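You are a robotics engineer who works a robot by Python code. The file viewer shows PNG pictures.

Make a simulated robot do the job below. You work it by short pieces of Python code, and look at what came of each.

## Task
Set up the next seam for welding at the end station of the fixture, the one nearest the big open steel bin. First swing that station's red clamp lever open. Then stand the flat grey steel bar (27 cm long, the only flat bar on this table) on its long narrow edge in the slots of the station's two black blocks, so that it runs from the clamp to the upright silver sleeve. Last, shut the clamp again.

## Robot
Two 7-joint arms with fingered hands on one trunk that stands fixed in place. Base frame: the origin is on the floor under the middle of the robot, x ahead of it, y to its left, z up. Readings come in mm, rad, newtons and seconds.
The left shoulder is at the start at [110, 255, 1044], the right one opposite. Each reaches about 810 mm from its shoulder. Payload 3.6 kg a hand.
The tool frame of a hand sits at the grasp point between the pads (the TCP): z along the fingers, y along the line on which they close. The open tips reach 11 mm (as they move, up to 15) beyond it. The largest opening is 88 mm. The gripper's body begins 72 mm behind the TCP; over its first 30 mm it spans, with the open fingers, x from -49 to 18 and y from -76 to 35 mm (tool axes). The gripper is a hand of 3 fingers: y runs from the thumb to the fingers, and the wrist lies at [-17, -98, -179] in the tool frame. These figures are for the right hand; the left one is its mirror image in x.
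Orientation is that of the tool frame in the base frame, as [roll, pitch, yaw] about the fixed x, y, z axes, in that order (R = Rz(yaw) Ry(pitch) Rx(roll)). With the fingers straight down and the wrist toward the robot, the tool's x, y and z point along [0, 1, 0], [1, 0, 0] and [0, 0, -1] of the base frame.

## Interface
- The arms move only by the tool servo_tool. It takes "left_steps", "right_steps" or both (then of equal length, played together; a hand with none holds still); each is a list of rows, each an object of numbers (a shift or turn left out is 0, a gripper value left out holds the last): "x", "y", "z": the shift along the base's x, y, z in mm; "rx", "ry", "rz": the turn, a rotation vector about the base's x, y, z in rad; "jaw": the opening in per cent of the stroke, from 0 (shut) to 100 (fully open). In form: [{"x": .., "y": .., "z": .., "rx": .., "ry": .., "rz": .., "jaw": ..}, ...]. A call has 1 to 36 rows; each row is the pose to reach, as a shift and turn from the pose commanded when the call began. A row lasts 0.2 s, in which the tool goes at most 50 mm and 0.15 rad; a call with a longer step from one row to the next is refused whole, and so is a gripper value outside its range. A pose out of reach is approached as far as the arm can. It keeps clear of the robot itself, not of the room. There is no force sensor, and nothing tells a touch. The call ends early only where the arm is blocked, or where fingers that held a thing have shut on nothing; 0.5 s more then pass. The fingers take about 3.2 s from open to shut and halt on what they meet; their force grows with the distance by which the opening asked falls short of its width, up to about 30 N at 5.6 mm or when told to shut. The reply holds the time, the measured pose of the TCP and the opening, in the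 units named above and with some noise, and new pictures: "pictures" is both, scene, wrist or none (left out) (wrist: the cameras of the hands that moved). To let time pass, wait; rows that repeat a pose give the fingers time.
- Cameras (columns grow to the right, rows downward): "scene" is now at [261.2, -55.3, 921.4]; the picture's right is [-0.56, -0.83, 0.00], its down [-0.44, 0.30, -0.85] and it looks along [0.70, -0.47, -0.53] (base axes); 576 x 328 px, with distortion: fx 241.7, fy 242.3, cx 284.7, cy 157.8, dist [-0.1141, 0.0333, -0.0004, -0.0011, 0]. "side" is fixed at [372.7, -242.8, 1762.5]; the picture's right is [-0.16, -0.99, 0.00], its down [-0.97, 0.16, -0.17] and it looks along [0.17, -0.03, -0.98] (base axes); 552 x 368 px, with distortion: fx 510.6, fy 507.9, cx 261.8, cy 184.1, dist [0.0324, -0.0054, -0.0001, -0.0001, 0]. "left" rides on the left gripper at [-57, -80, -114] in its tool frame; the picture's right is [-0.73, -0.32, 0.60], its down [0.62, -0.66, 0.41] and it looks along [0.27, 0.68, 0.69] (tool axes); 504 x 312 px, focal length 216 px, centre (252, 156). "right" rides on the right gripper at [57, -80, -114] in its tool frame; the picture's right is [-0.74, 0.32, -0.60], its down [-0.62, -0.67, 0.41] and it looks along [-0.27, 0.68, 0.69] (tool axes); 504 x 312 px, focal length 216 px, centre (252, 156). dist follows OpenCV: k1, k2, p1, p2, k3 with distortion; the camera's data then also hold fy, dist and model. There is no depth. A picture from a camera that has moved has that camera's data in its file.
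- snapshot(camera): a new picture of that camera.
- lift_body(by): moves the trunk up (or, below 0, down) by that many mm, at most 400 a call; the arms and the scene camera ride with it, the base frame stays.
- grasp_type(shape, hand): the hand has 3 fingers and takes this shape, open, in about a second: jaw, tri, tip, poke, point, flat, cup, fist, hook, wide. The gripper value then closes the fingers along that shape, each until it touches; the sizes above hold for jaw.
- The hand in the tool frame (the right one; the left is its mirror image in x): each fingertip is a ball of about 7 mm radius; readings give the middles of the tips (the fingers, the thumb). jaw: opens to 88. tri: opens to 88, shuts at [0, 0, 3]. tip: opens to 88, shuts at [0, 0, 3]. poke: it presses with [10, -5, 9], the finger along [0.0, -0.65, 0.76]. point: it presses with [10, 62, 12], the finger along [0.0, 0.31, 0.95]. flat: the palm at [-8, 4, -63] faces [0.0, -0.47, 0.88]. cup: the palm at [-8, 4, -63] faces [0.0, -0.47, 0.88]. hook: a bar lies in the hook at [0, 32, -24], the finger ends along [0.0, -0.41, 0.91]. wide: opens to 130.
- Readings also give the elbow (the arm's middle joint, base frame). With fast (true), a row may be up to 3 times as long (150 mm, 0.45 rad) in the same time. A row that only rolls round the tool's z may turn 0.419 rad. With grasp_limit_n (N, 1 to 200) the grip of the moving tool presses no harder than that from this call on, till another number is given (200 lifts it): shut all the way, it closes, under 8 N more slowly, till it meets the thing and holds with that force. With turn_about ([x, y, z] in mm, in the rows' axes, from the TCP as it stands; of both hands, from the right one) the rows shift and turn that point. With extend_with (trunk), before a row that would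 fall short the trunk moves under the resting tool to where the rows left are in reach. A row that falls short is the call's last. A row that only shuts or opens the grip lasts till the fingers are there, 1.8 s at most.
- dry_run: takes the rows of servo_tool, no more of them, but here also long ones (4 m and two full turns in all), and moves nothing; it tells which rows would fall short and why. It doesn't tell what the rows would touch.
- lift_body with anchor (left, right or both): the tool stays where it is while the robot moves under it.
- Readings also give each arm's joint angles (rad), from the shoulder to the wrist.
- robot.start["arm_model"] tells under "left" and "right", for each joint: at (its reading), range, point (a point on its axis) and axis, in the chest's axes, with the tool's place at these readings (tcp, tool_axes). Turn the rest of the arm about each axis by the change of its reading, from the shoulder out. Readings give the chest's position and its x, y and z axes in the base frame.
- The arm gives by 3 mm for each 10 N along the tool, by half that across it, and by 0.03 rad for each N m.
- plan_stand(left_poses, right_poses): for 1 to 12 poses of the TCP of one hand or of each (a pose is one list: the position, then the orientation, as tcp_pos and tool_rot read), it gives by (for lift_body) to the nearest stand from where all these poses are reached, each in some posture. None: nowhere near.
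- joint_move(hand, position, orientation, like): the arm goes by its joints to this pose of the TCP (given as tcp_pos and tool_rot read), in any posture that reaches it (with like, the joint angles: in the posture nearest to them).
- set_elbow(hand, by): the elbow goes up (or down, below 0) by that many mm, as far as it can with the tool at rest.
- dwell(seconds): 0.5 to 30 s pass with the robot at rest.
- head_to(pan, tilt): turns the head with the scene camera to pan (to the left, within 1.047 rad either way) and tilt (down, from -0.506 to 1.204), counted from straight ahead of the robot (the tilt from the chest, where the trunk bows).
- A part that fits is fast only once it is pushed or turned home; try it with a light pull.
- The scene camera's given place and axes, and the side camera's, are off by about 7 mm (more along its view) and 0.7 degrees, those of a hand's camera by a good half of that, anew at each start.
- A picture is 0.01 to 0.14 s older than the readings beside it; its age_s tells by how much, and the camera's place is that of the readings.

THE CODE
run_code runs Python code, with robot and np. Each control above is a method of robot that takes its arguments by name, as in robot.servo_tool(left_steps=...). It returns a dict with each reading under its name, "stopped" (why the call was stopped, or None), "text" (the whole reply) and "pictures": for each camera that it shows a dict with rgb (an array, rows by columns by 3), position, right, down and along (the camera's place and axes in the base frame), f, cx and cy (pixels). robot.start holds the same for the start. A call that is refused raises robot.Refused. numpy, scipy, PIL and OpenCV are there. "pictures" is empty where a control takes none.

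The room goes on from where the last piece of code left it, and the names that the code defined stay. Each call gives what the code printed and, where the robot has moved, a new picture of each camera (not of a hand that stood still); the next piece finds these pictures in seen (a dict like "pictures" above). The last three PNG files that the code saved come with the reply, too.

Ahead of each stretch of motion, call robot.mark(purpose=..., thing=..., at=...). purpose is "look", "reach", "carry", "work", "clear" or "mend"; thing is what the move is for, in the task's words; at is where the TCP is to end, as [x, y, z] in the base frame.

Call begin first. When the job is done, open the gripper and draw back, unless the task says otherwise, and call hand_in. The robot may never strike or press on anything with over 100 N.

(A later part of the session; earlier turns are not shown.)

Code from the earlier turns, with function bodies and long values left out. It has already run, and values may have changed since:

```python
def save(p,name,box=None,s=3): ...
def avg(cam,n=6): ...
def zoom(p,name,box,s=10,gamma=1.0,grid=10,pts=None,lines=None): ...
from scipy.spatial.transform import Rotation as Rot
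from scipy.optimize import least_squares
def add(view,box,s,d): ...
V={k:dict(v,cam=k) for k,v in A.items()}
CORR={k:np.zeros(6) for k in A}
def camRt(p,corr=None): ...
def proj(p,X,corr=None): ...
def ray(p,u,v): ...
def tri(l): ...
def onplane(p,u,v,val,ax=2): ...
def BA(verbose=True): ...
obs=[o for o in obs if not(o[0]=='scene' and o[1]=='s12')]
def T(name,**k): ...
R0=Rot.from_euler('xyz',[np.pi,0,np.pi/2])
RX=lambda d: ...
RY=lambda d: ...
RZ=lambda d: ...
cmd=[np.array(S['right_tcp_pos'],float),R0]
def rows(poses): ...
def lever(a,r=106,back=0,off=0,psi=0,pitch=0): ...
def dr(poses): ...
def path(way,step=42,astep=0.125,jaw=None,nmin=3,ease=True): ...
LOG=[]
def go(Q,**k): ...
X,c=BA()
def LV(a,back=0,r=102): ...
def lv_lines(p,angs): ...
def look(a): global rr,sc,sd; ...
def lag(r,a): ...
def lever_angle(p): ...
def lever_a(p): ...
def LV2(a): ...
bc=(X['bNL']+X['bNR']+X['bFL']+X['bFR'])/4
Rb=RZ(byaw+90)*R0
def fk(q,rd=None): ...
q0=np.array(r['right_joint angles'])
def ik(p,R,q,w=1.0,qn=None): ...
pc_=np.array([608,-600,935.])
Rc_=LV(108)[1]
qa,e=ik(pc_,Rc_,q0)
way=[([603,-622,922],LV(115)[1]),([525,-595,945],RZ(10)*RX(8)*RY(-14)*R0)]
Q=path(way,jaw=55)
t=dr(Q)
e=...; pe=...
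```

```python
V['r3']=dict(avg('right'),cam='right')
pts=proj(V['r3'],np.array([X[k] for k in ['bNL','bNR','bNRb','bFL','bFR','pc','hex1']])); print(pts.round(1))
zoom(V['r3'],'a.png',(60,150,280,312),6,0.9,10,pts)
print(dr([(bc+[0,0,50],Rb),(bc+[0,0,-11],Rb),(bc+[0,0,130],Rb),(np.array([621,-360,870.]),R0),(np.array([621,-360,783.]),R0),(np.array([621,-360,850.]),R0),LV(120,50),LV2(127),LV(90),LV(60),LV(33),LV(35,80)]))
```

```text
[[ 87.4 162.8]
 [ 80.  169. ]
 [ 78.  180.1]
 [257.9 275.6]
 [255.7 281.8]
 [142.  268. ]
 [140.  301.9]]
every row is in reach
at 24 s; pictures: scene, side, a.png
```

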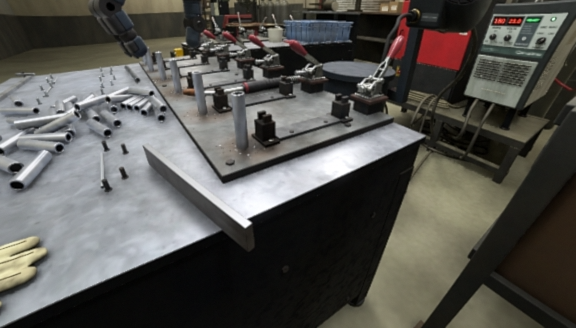

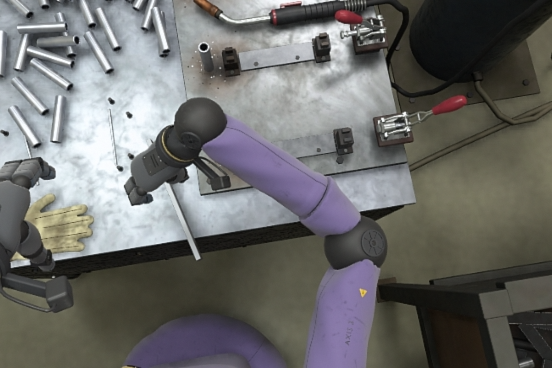

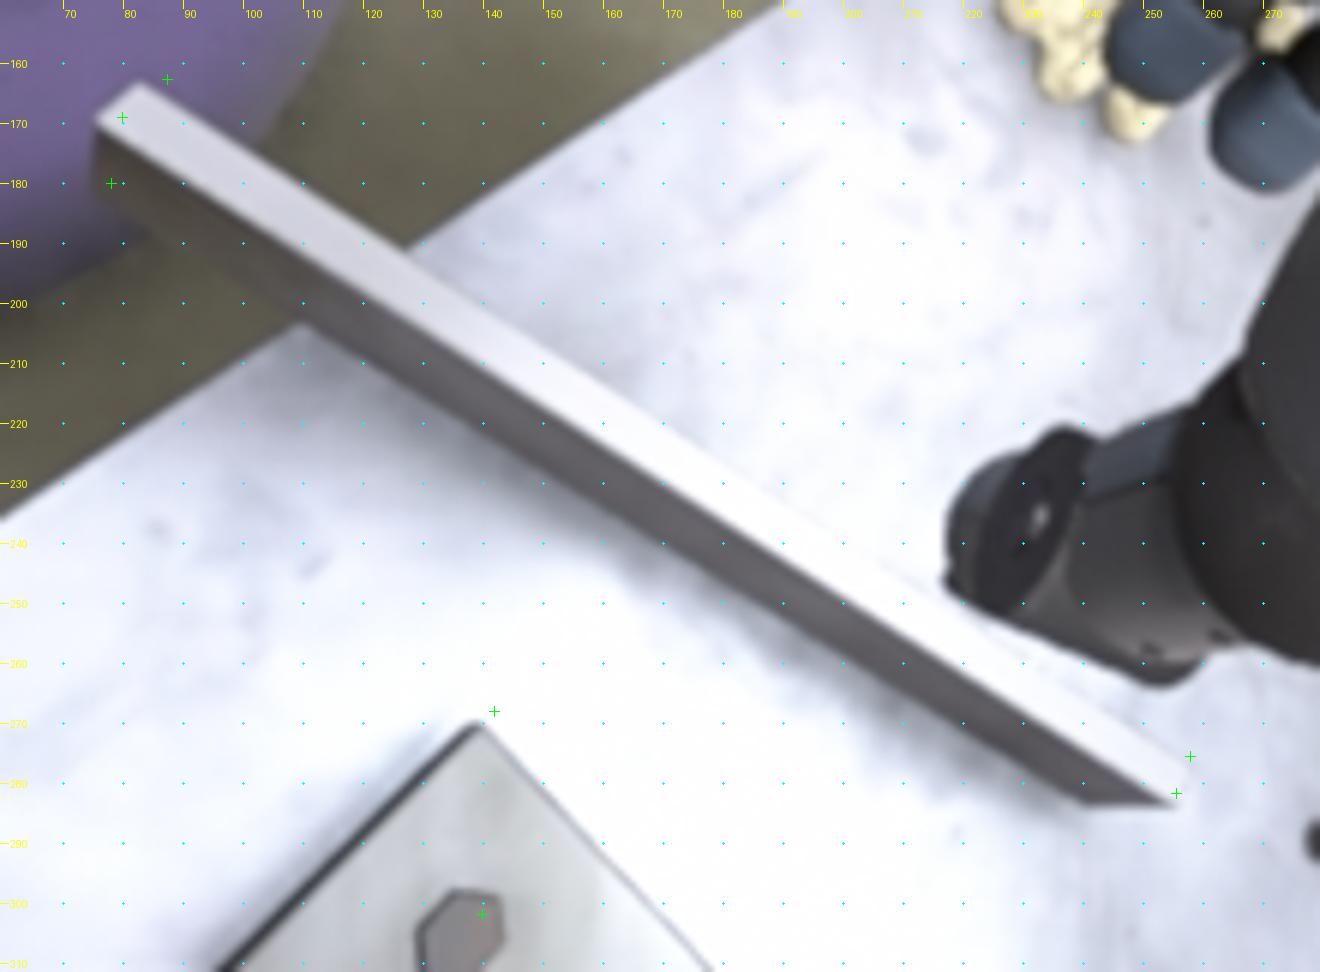

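```python
add('r3',(60,150),6,dict(bNL=(139,79),bNR=(94,119),bFR=(1178,806),bFL=(1192,767),pc=(481,724),hex1=(464,932)))
VC={}
def camRt(p,corr=None):
    c=(CORR[p['cam']]+VC.get(p.get('id'),0)) if corr is None else corr
    R=np.array([p['right'],p['down'],p['along']]).T
    u,_,vt=np.linalg.svd(R); R=u@vt
    return R@Rot.from_rotvec(c[3:]).as_matrix(), np.array(p['position'])+R@c[:3]
def BA(verbose=True):
    for k in V: V[k]['id']=k
    names=sorted({o[1] for o in obs}); names=[n for n in names if sum(o[1]==n for o in obs)>1]
    cams=list(CORR); views=sorted({o[0] for o in obs if V[o[0]]['cam']=='right'}); nc=len(cams)+len(views)
    X0=np.array([tri([(V[o[0]],o[2],o[3]) for o in obs if o[1]==n]) for n in names])
    byv={}
    for o in obs:
        if o[1] in names: byv.setdefault(o[0],[]).append((names.index(o[1]),o[2],o[3]))
    byv={k:np.array(v) for k,v in byv.items()}
    def f(z):
        C=z[:6*nc].reshape(-1,6); X=z[6*nc:].reshape(-1,3); r=[]
        for k,a in byv.items():
            c=C[cams.index(V[k]['cam'])]+(C[len(cams)+views.index(k)] if k in views else 0)
            r.append(((proj(V[k],X[a[:,0].astype(int)],c)-a[:,1:])/0.3).ravel())
        for c,k in zip(C,cams):
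            r.append(c/np.array([4,4,6,.007,.007,.007])/(1 if k.startswith('s') else 0.55))
        r.append((C[len(cams):]/np.array([.8,.8,.8,.003,.003,.003])).ravel())
        g=lambda n:X[names.index(n)]
        e=[(np.linalg.norm(g('bNL')-g('bFL'))-270)/2,(np.linalg.norm(g('bNR')-g('bFR'))-270)/2]
        for grp in (['s1','s2','s12','s22'],['b1s','b2s','b1s2','b2s2'],['pc','pr'],['hex1','hex2'],['sl1','sl2'],['bNL','bNR','bFL','bFR']):
            zz=np.array([g(n)[2] for n in grp]); e+=list((zz-zz.mean())/0.3)
        r.append(e)
        return np.concatenate(r)
    s=least_squares(f,np.r_[np.concatenate([CORR[k] for k in cams]),np.zeros(6*len(views)),X0.ravel()],loss='soft_l1',f_scale=2,x_scale='jac')
    for i,k in enumerate(cams): CORR[k]=s.x[6*i:6*i+6]
    for i,k in enumerate(views): VC[k]=s.x[6*(i+len(cams)):6*(i+len(cams))+6]
    X=dict(zip(names,s.x[6*nc:].reshape(-1,3)))
    print('cost',s.cost,len(s.fun))
    for D in (CORR,VC):
        for k in D: print(k,np.round(D[k][:3],1),np.round(np.degrees(D[k][3:]),2))
    print({k:v.round(1).tolist() for k,v in X.items()})
    return X
X=BA()
bc=(X['bNL']+X['bNR']+X['bFL']+X['bFR'])/4; bd=(X['bFL']+X['bFR']-X['bNL']-X['bNR'])/2; byaw=np.degrees(np.arctan2(bd[1],bd[0])); print(bc,byaw,np.linalg.norm(bd))
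```

```text
cost 40.3987092794273 280
scene [ 3.2 -6.4 -6.3] [ 0.51 -0.1  -0.1 ]
side [2.1 3.2 2.8] [ 0.33 -0.26 -0.18]
right [ 0.9  1.7 -1.2] [ 0.04 -0.11 -0.02]
left [ 0.1 -4.4  2.1] [ 0.19  0.03 -0.09]
r1 [-0.  -0.2 -0.3] [-0.   -0.04 -0.09]
r3 [-0.3  0.5  1. ] [-0.05 -0.06  0.07]
right [ 0.5 -0.  -0.6] [0.08 0.04 0.  ]
{'b1s': [600.7, -255.6, 726.0], 'b1s2': [810.2, -247.3, 726.1], 'b2s': [600.8, -454.3, 726.0], 'b2s2': [810.1, -445.1, 726.0], 'bFL': [684.6, -50.4, 739.6], 'bFR': [686.2, -59.3, 739.6], 'bNL': [423.3, -118.3, 739.6], 'bNR': [426.1, -128.0, 739.6], 'bNRb': [425.7, -128.0, 700.7], 'c1f': [632.3, -256.1, 770.0], 'c1n': [611.9, -255.3, 770.3], 'c2f': [632.3, -453.7, 770.6], 'c2n': [611.9, -453.0, 771.1], 'hex1': [582.4, -166.4, 719.5], 'hex2': [583.0, -439.8, 719.4], 'pc': [558.1, -143.0, 714.1], 'pr': [558.7, -577.7, 714.1], 's1': [610.6, -309.1, 725.1], 's12': [820.4, -300.5, 725.0], 's2': [611.2, -399.1, 725.1], 's22': [820.3, -390.6, 725.1], 'sl1': [622.2, -207.9, 815.9], 'sl2': [832.0, -199.5, 815.8], 'spA': [650.0, -174.6, 716.7], 'spB': [601.4, -193.3, 716.9], 'spC': [589.6, -202.6, 717.5], 'spD': [579.9, -201.9, 716.6], 'tc': [470.7, -582.4, 700.6]}
[555.06898065 -89.02224977 739.60614145] 14.688481710727244 269.459543479401
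at 24 s; pictures: none, as the robot has not moved
```

```python
Rb=RZ(byaw+90)*R0; pg=bc+[0,0,-12]
robot.mark(purpose='reach',thing='flat grey steel bar',at=pg.tolist())
r=go(path([(bc+[0,0,50],Rb),(pg,Rb)],step=35,jaw=38))
V['r4']=dict(avg('right',4),cam='right'); sc=dict(avg('scene',3),cam='scene')
def box_lines(c,R,h):
    S_=[np.array(s)*h for s in [(i,j,k) for i in(-1,1) for j in(-1,1) for k in(-1,1)]]
    L=[]
    for i in range(8):
        for j in range(i):
            if np.sum(S_[i]!=S_[j])==1: L.append(np.array([c+R.apply(S_[i]+(S_[j]-S_[i])*t) for t in np.linspace(0,1,9)]))
    return L
def PL(p,L): return [proj(p,l).tolist() for l in L]
H=np.array([135,5,20.])
L=box_lines(bc-[0,0,20],RZ(byaw),H)
zoom(V['r4'],'a.png',(0,0,504,312),2.6,0.8,20,lines=PL(V['r4'],L))
zoom(sc,'b.png',(120,90,290,260),6,0.7,10,lines=PL(sc,L))
```

```text
rows 6 t 25.8 stopped None tcp [554.4 -87.4 727.9] err [-0.7  1.6  0.3] rot err deg [0.03 0.01 0.01] w 33.6 tips [[9.9, 24.0, 2.7], [-10.9, 23.8, 2.7], [0.1, -24.4, 2.8]]
at 26 s; pictures: scene, right, side, a.png, b.png
```

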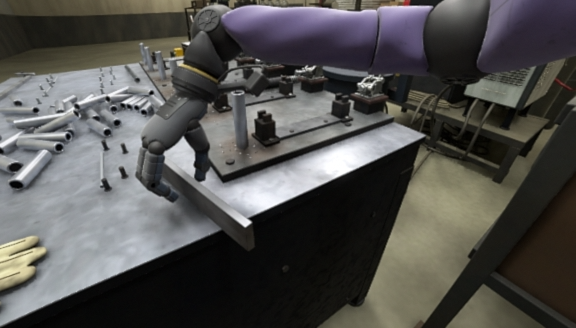

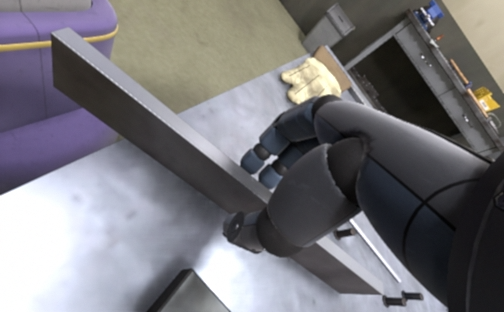

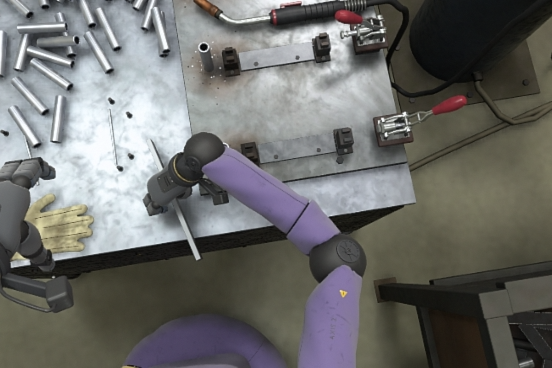

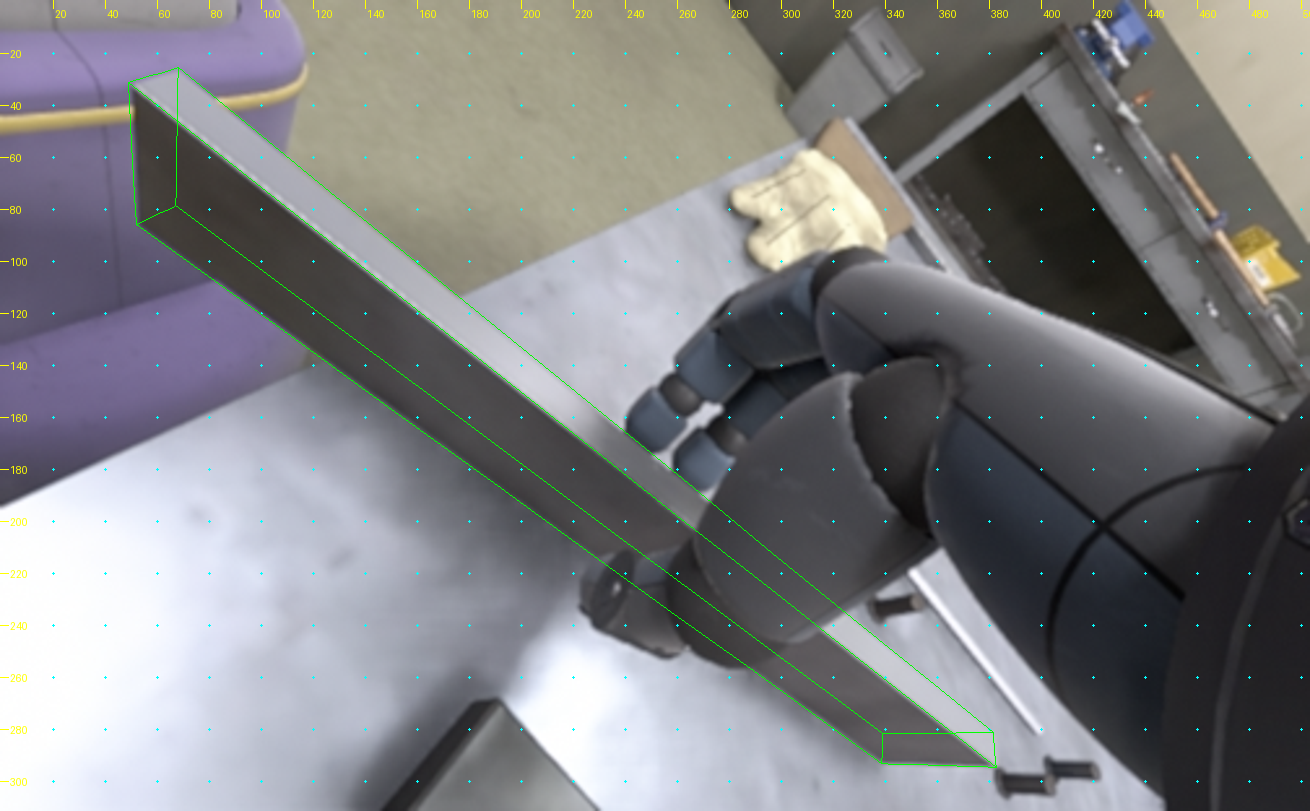

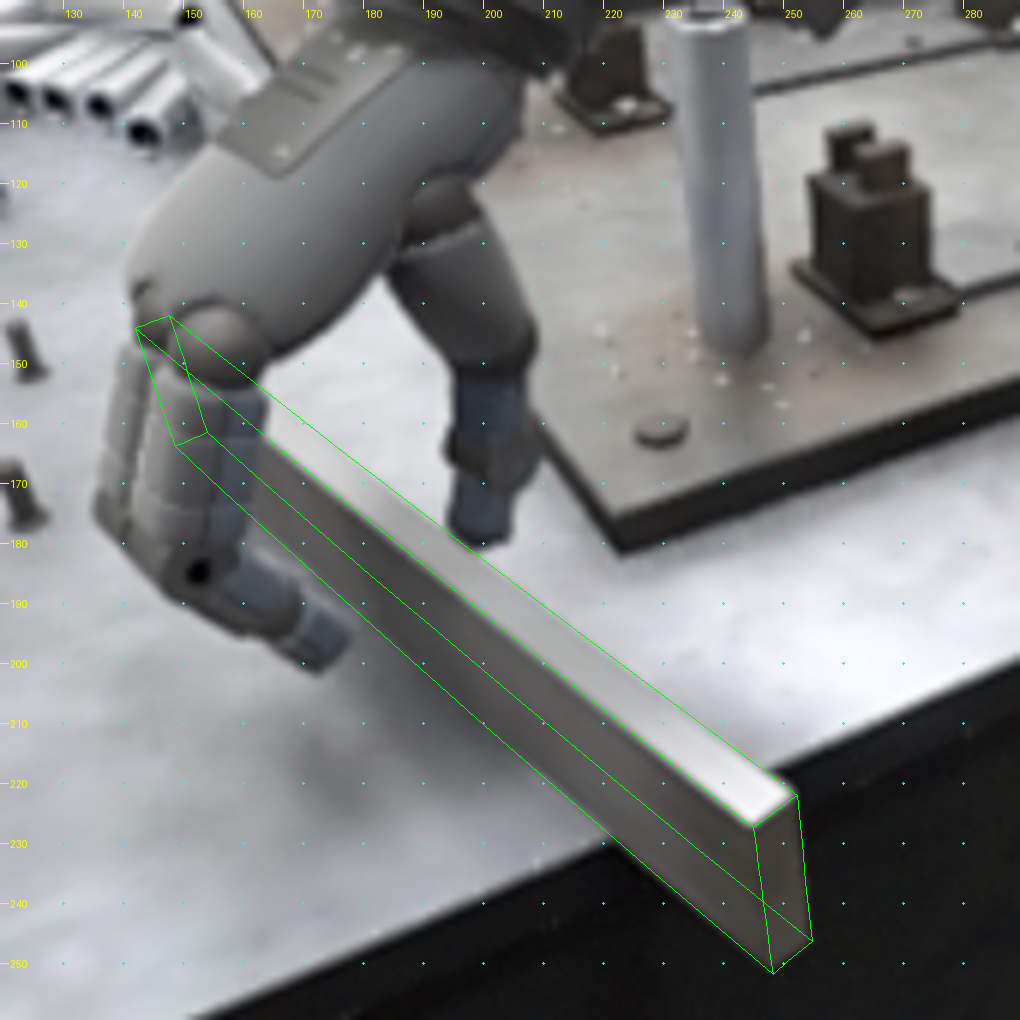

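```python
r=go([(pg+[0.3,-0.8,0],Rb,0),(pg+[0.3,-0.8,0],Rb,0)],grasp_limit_n=200)
rr=dict(avg('right',4),cam='right'); sc=dict(avg('scene',3),cam='scene')
zoom(rr,'a.png',(0,0,504,312),2.6,0.8,20,lines=PL(rr,L))
zoom(sc,'b.png',(120,90,290,260),6,0.7,10,lines=PL(sc,L))
```

```text
rows 2 t 27.7 stopped None tcp [555.4 -88.7 727.2] err [ 0.   1.1 -0.4] rot err deg [0.03 0.01 0.01] w 6.4 tips [[10.3, 8.2, 2.5], [-10.0, 7.1, 3.8], [0.2, -11.2, 1.8]]
at 28 s; pictures: scene, right, side, a.png, b.png
```

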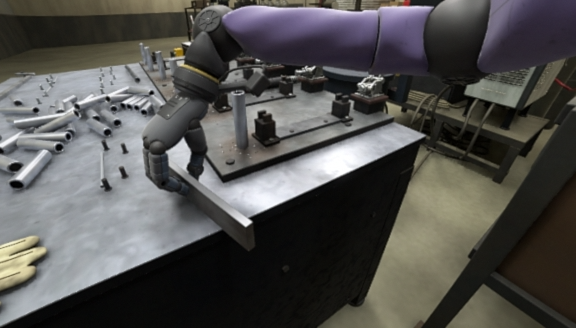

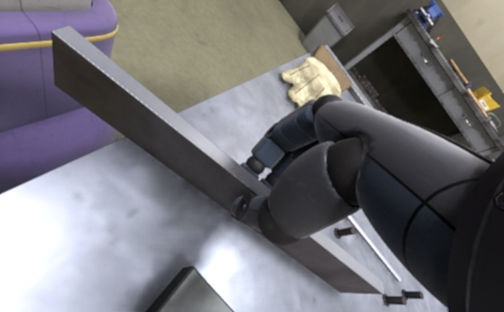

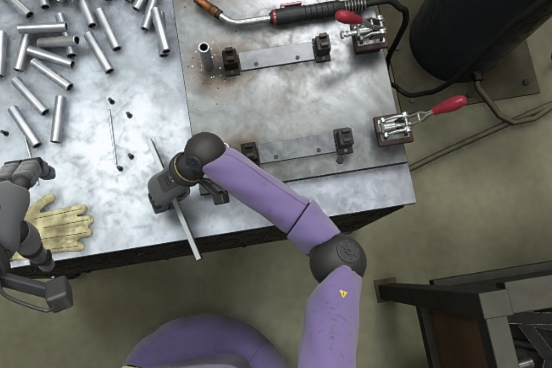

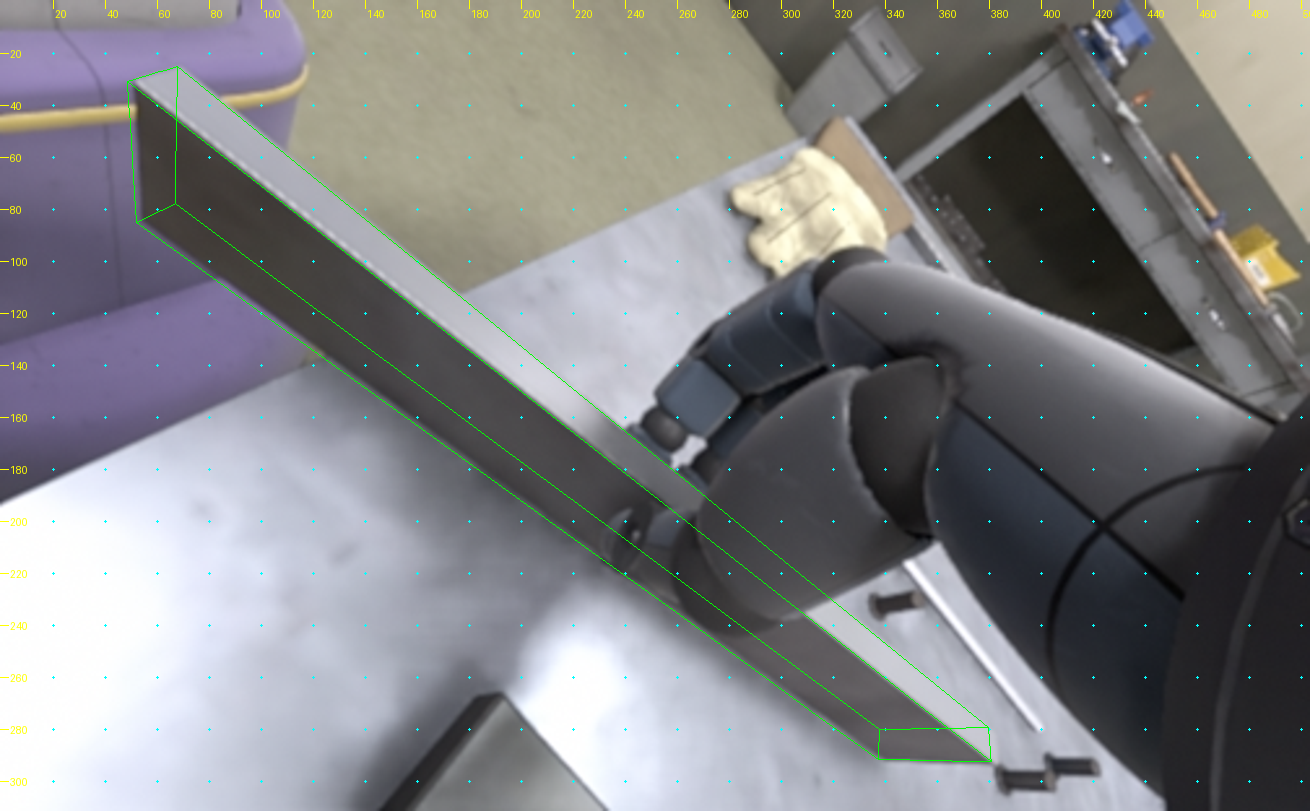

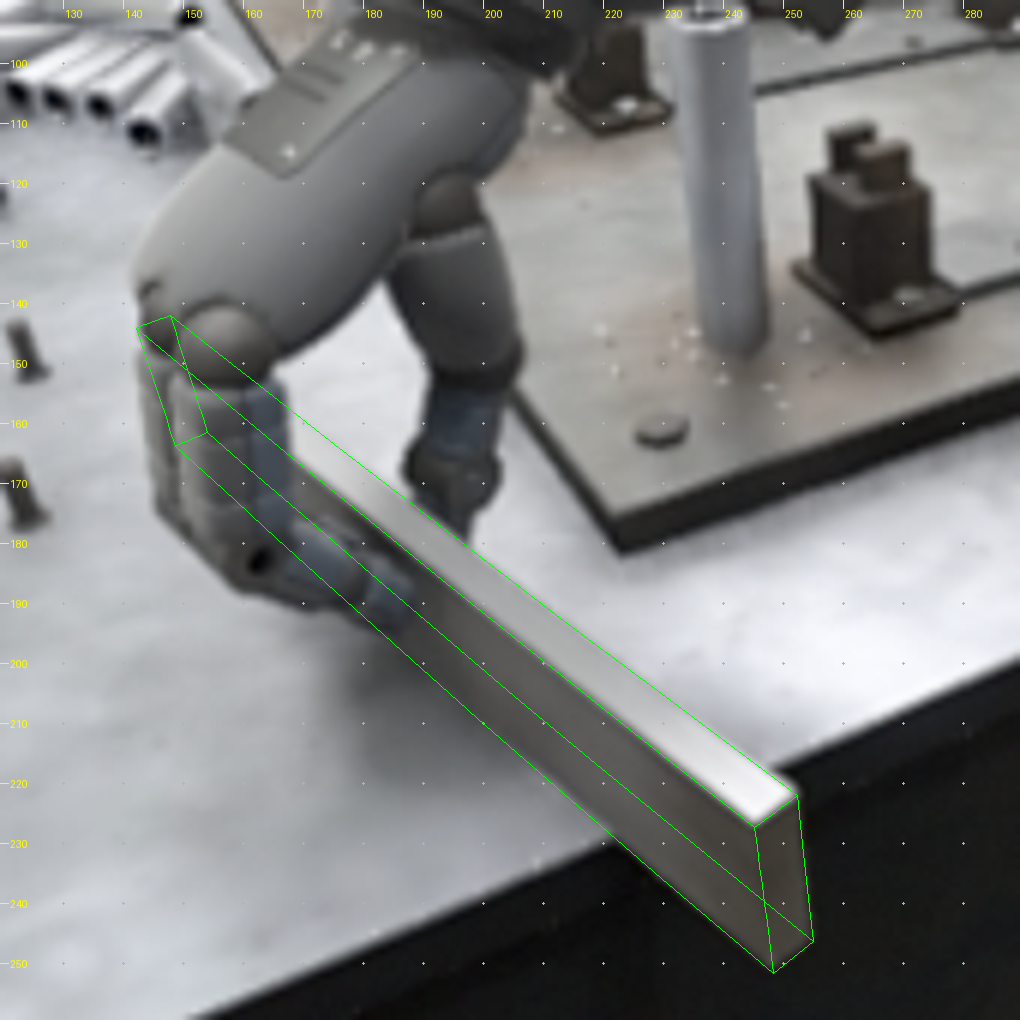

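```python
robot.mark(purpose='carry',thing='flat grey steel bar',at=[622,-362,784])
p0=cmd[0].copy()
r=go([(p0+[0,0,h],Rb,None) for h in (4,14,30,48,60)])
rr=dict(avg('right',4),cam='right'); sc=dict(avg('scene',3),cam='scene')
L=box_lines(bc+[0,0,-20+r['right_tcp_pos'][2]-727.4],RZ(byaw),H)
zoom(rr,'a.png',(0,0,504,312),2.6,0.8,20,lines=PL(rr,L))
zoom(sc,'b.png',(110,50,280,230),6,0.7,10,lines=PL(sc,L))
```

```text
rows 5 t 29.0 stopped None tcp [556.1 -88.7 788.7] err [0.7 1.1 1.1] rot err deg [-0.1   0.03 -0.04] w 5.1 tips [[10.3, 8.2, 2.5], [-10.0, 7.1, 3.8], [0.7, -11.9, 0.9]]
at 29 s; pictures: scene, right, side, a.png, b.png
```

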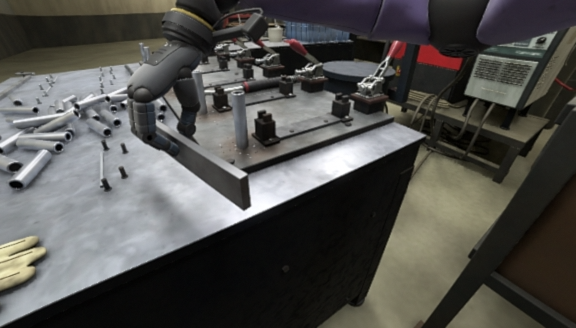

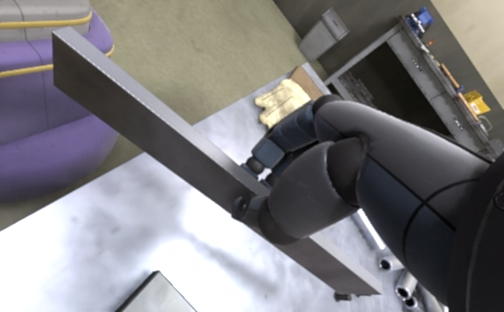

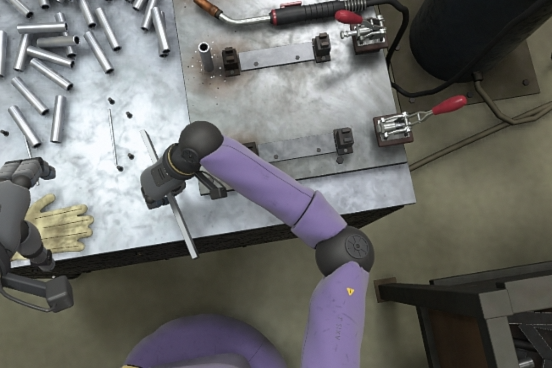

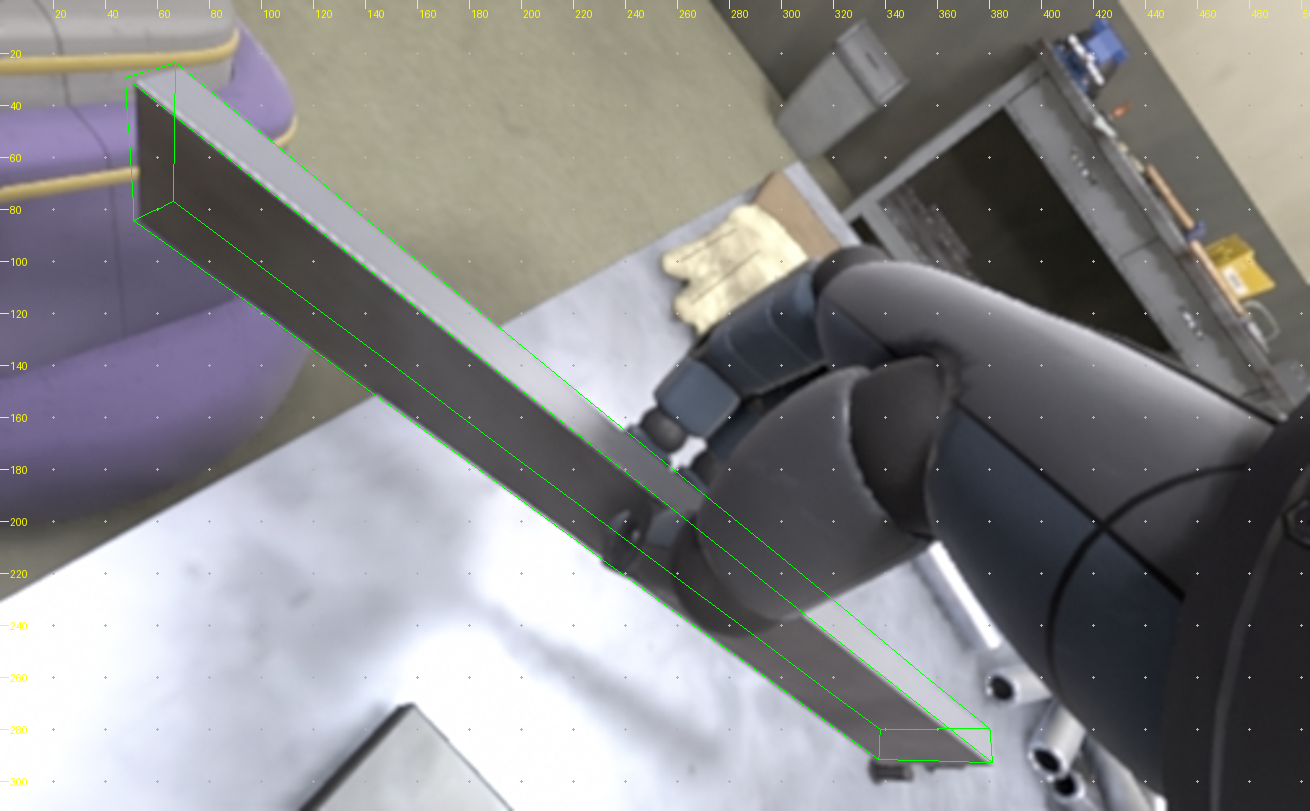

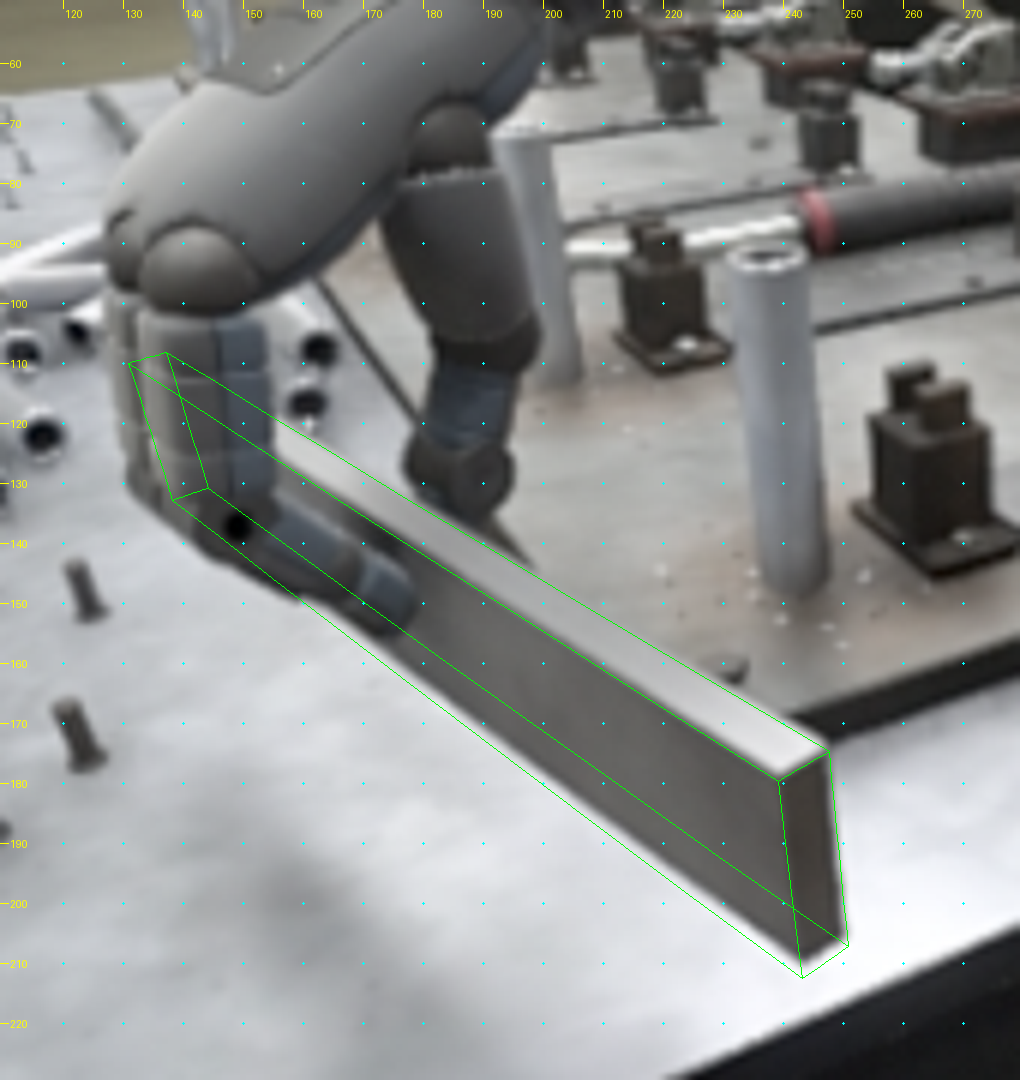

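```python
way=[([558,-108,865],RZ(94)*R0),([590,-235,885],RZ(48)*R0),([621,-360,868],RZ(3)*R0),([623,-364,820],R0)]
Q=path(way,step=30,astep=0.11); t=dr(Q); print(len(Q),t)
if 'every' in t:
    r=go(Q); print(r['right_joint angles'],r['right_elbow'])
    V['r5']=dict(avg('right',6),cam='right'); V['sc5']=dict(avg('scene',6),cam='scene'); V['sd5']=dict(avg('side',6),cam='side'); V['l5']=dict(avg('left',6),cam='left')
    H=np.array([134.7,5,19.5])
    L=box_lines(np.array(r['right_tcp_pos'])+[-1,0,-7.3],RZ(90),H)
    pts=np.array([X[k] for k in ['c1n','c1f','c2n','c2f','s1','s2','b1s','b2s','sl1','hex2']])
    zoom(V['r5'],'a.png',(0,0,504,312),2.6,0.8,20,pts=proj(V['r5'],pts),lines=PL(V['r5'],L))
    zoom(V['sd5'],'b.png',(205,100,405,190),7,0.8,10,pts=proj(V['sd5'],pts),lines=PL(V['sd5'],L))
    zoom(V['l5'],'c.png',(384,50,504,180),8,0.8,10,pts=proj(V['l5'],pts),lines=PL(V['l5'],L))
```

```text
22 every row is in reach
rows 22 t 33.8 stopped None tcp [ 622.2 -365.5  819.9] err [-0.8 -1.5 -0.1] rot err deg [0.17 0.03 0.36] w 5.1 tips [[10.3, 8.2, 2.5], [-10.0, 7.1, 3.8], [0.7, -11.9, 0.9]]
[1.403, 1.098, -1.171, 1.744, 1.009, -1.108, 0.679] [269.1, -519.1, 988.6]
at 34 s; pictures: scene, right, side, a.png, b.png, c.png
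```

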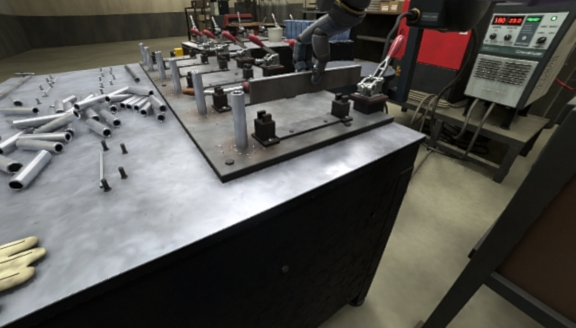

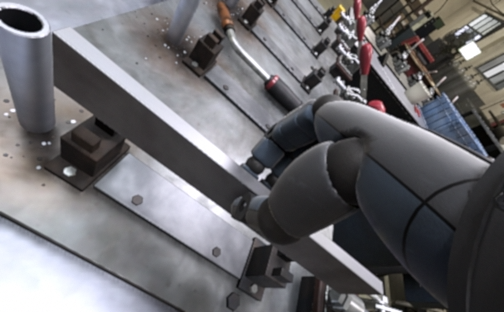

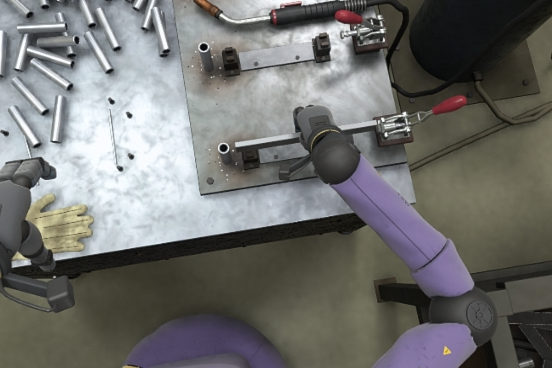

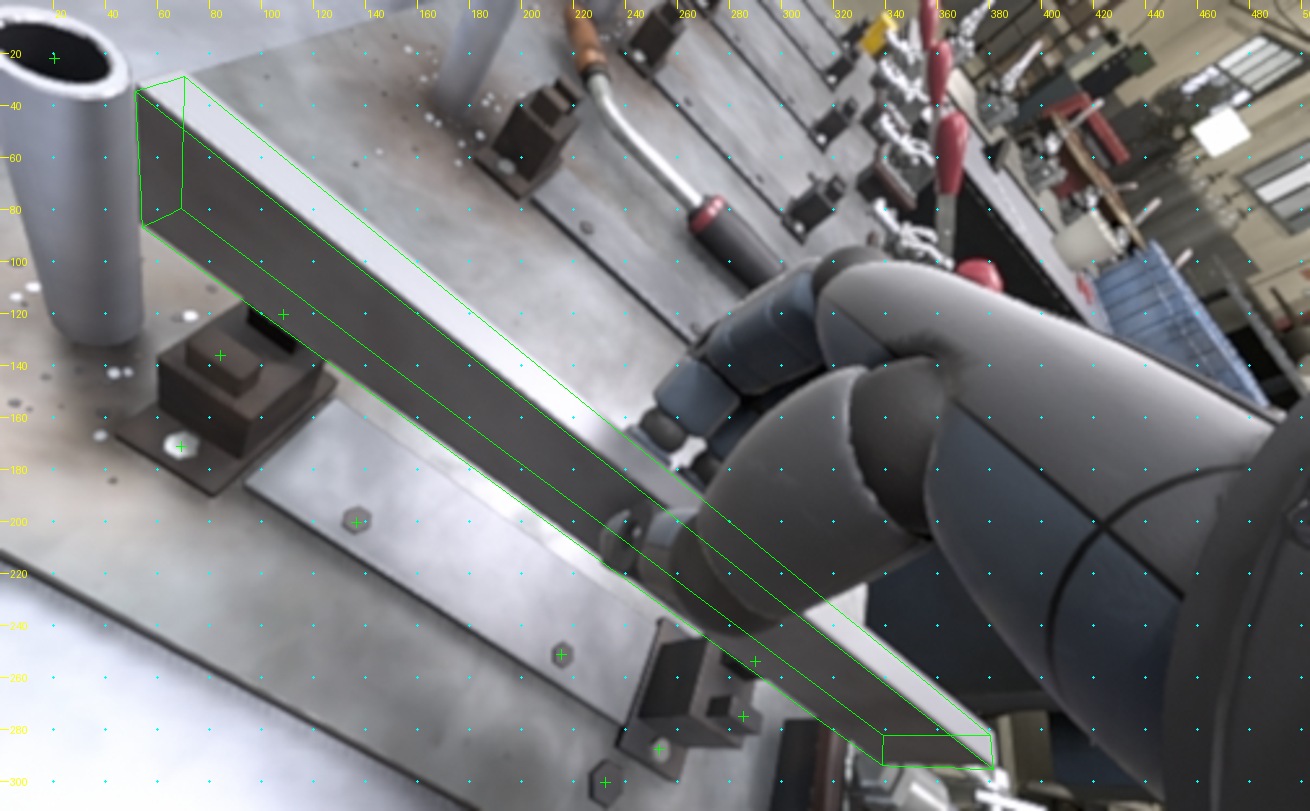

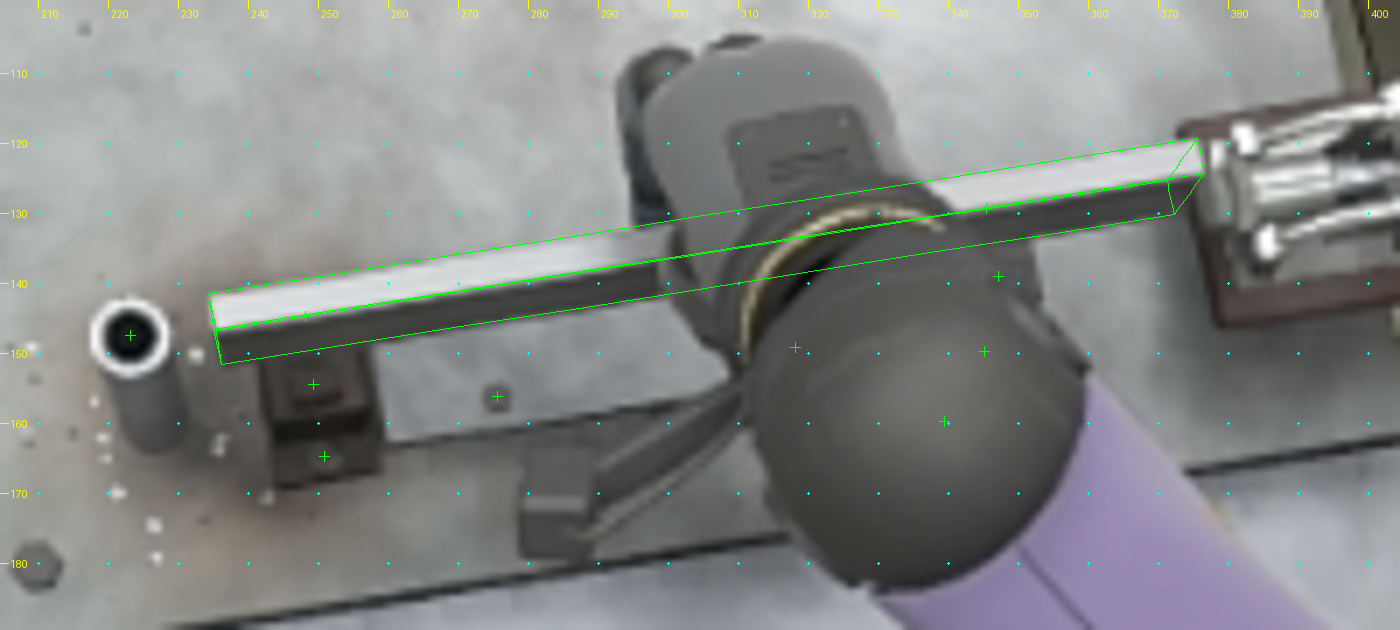

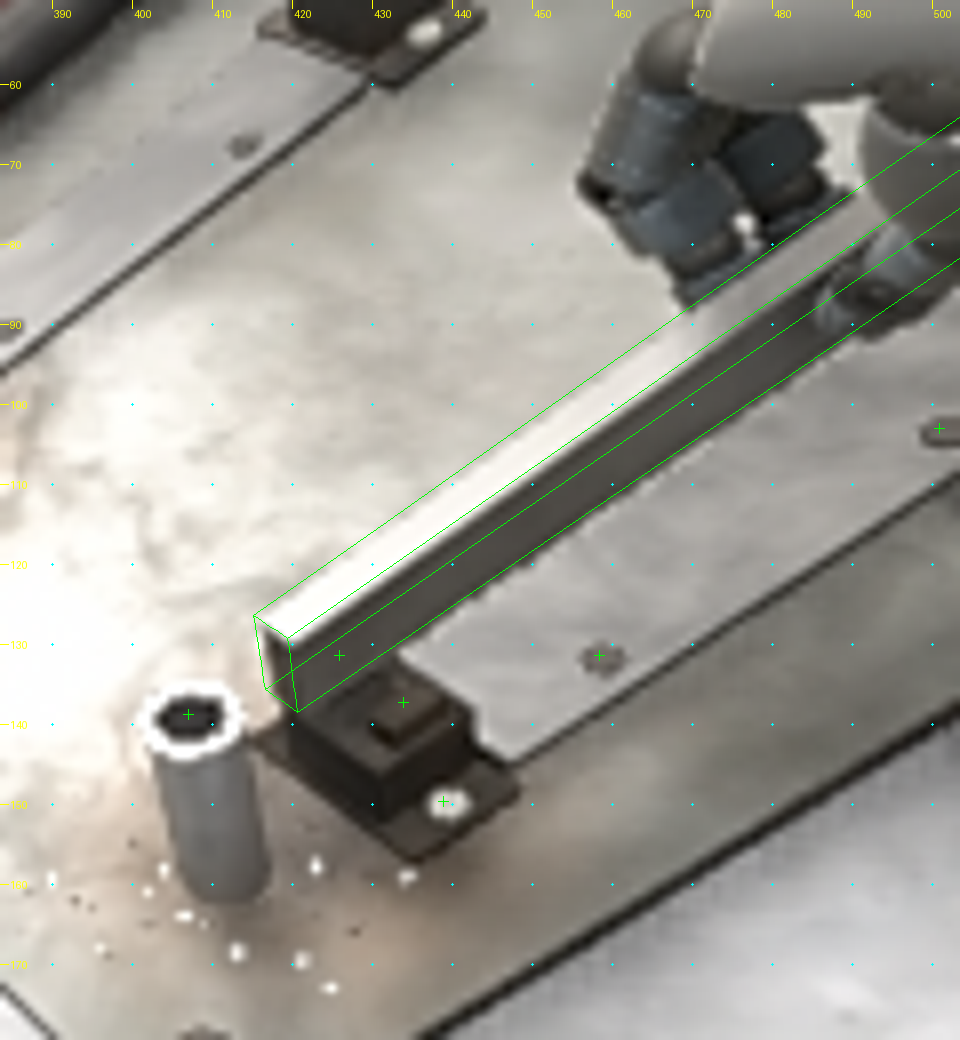

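```python
zoom(V['r5'],'a.png',(0,0,160,215),6,0.6,10)
zoom(V['r5'],'b.png',(200,220,400,312),7,0.6,10)
zoom(V['sc5'],'c.png',(220,55,380,165),8,0.6,10)
```

```text
at 34 s; pictures: a.png, b.png, c.png
```

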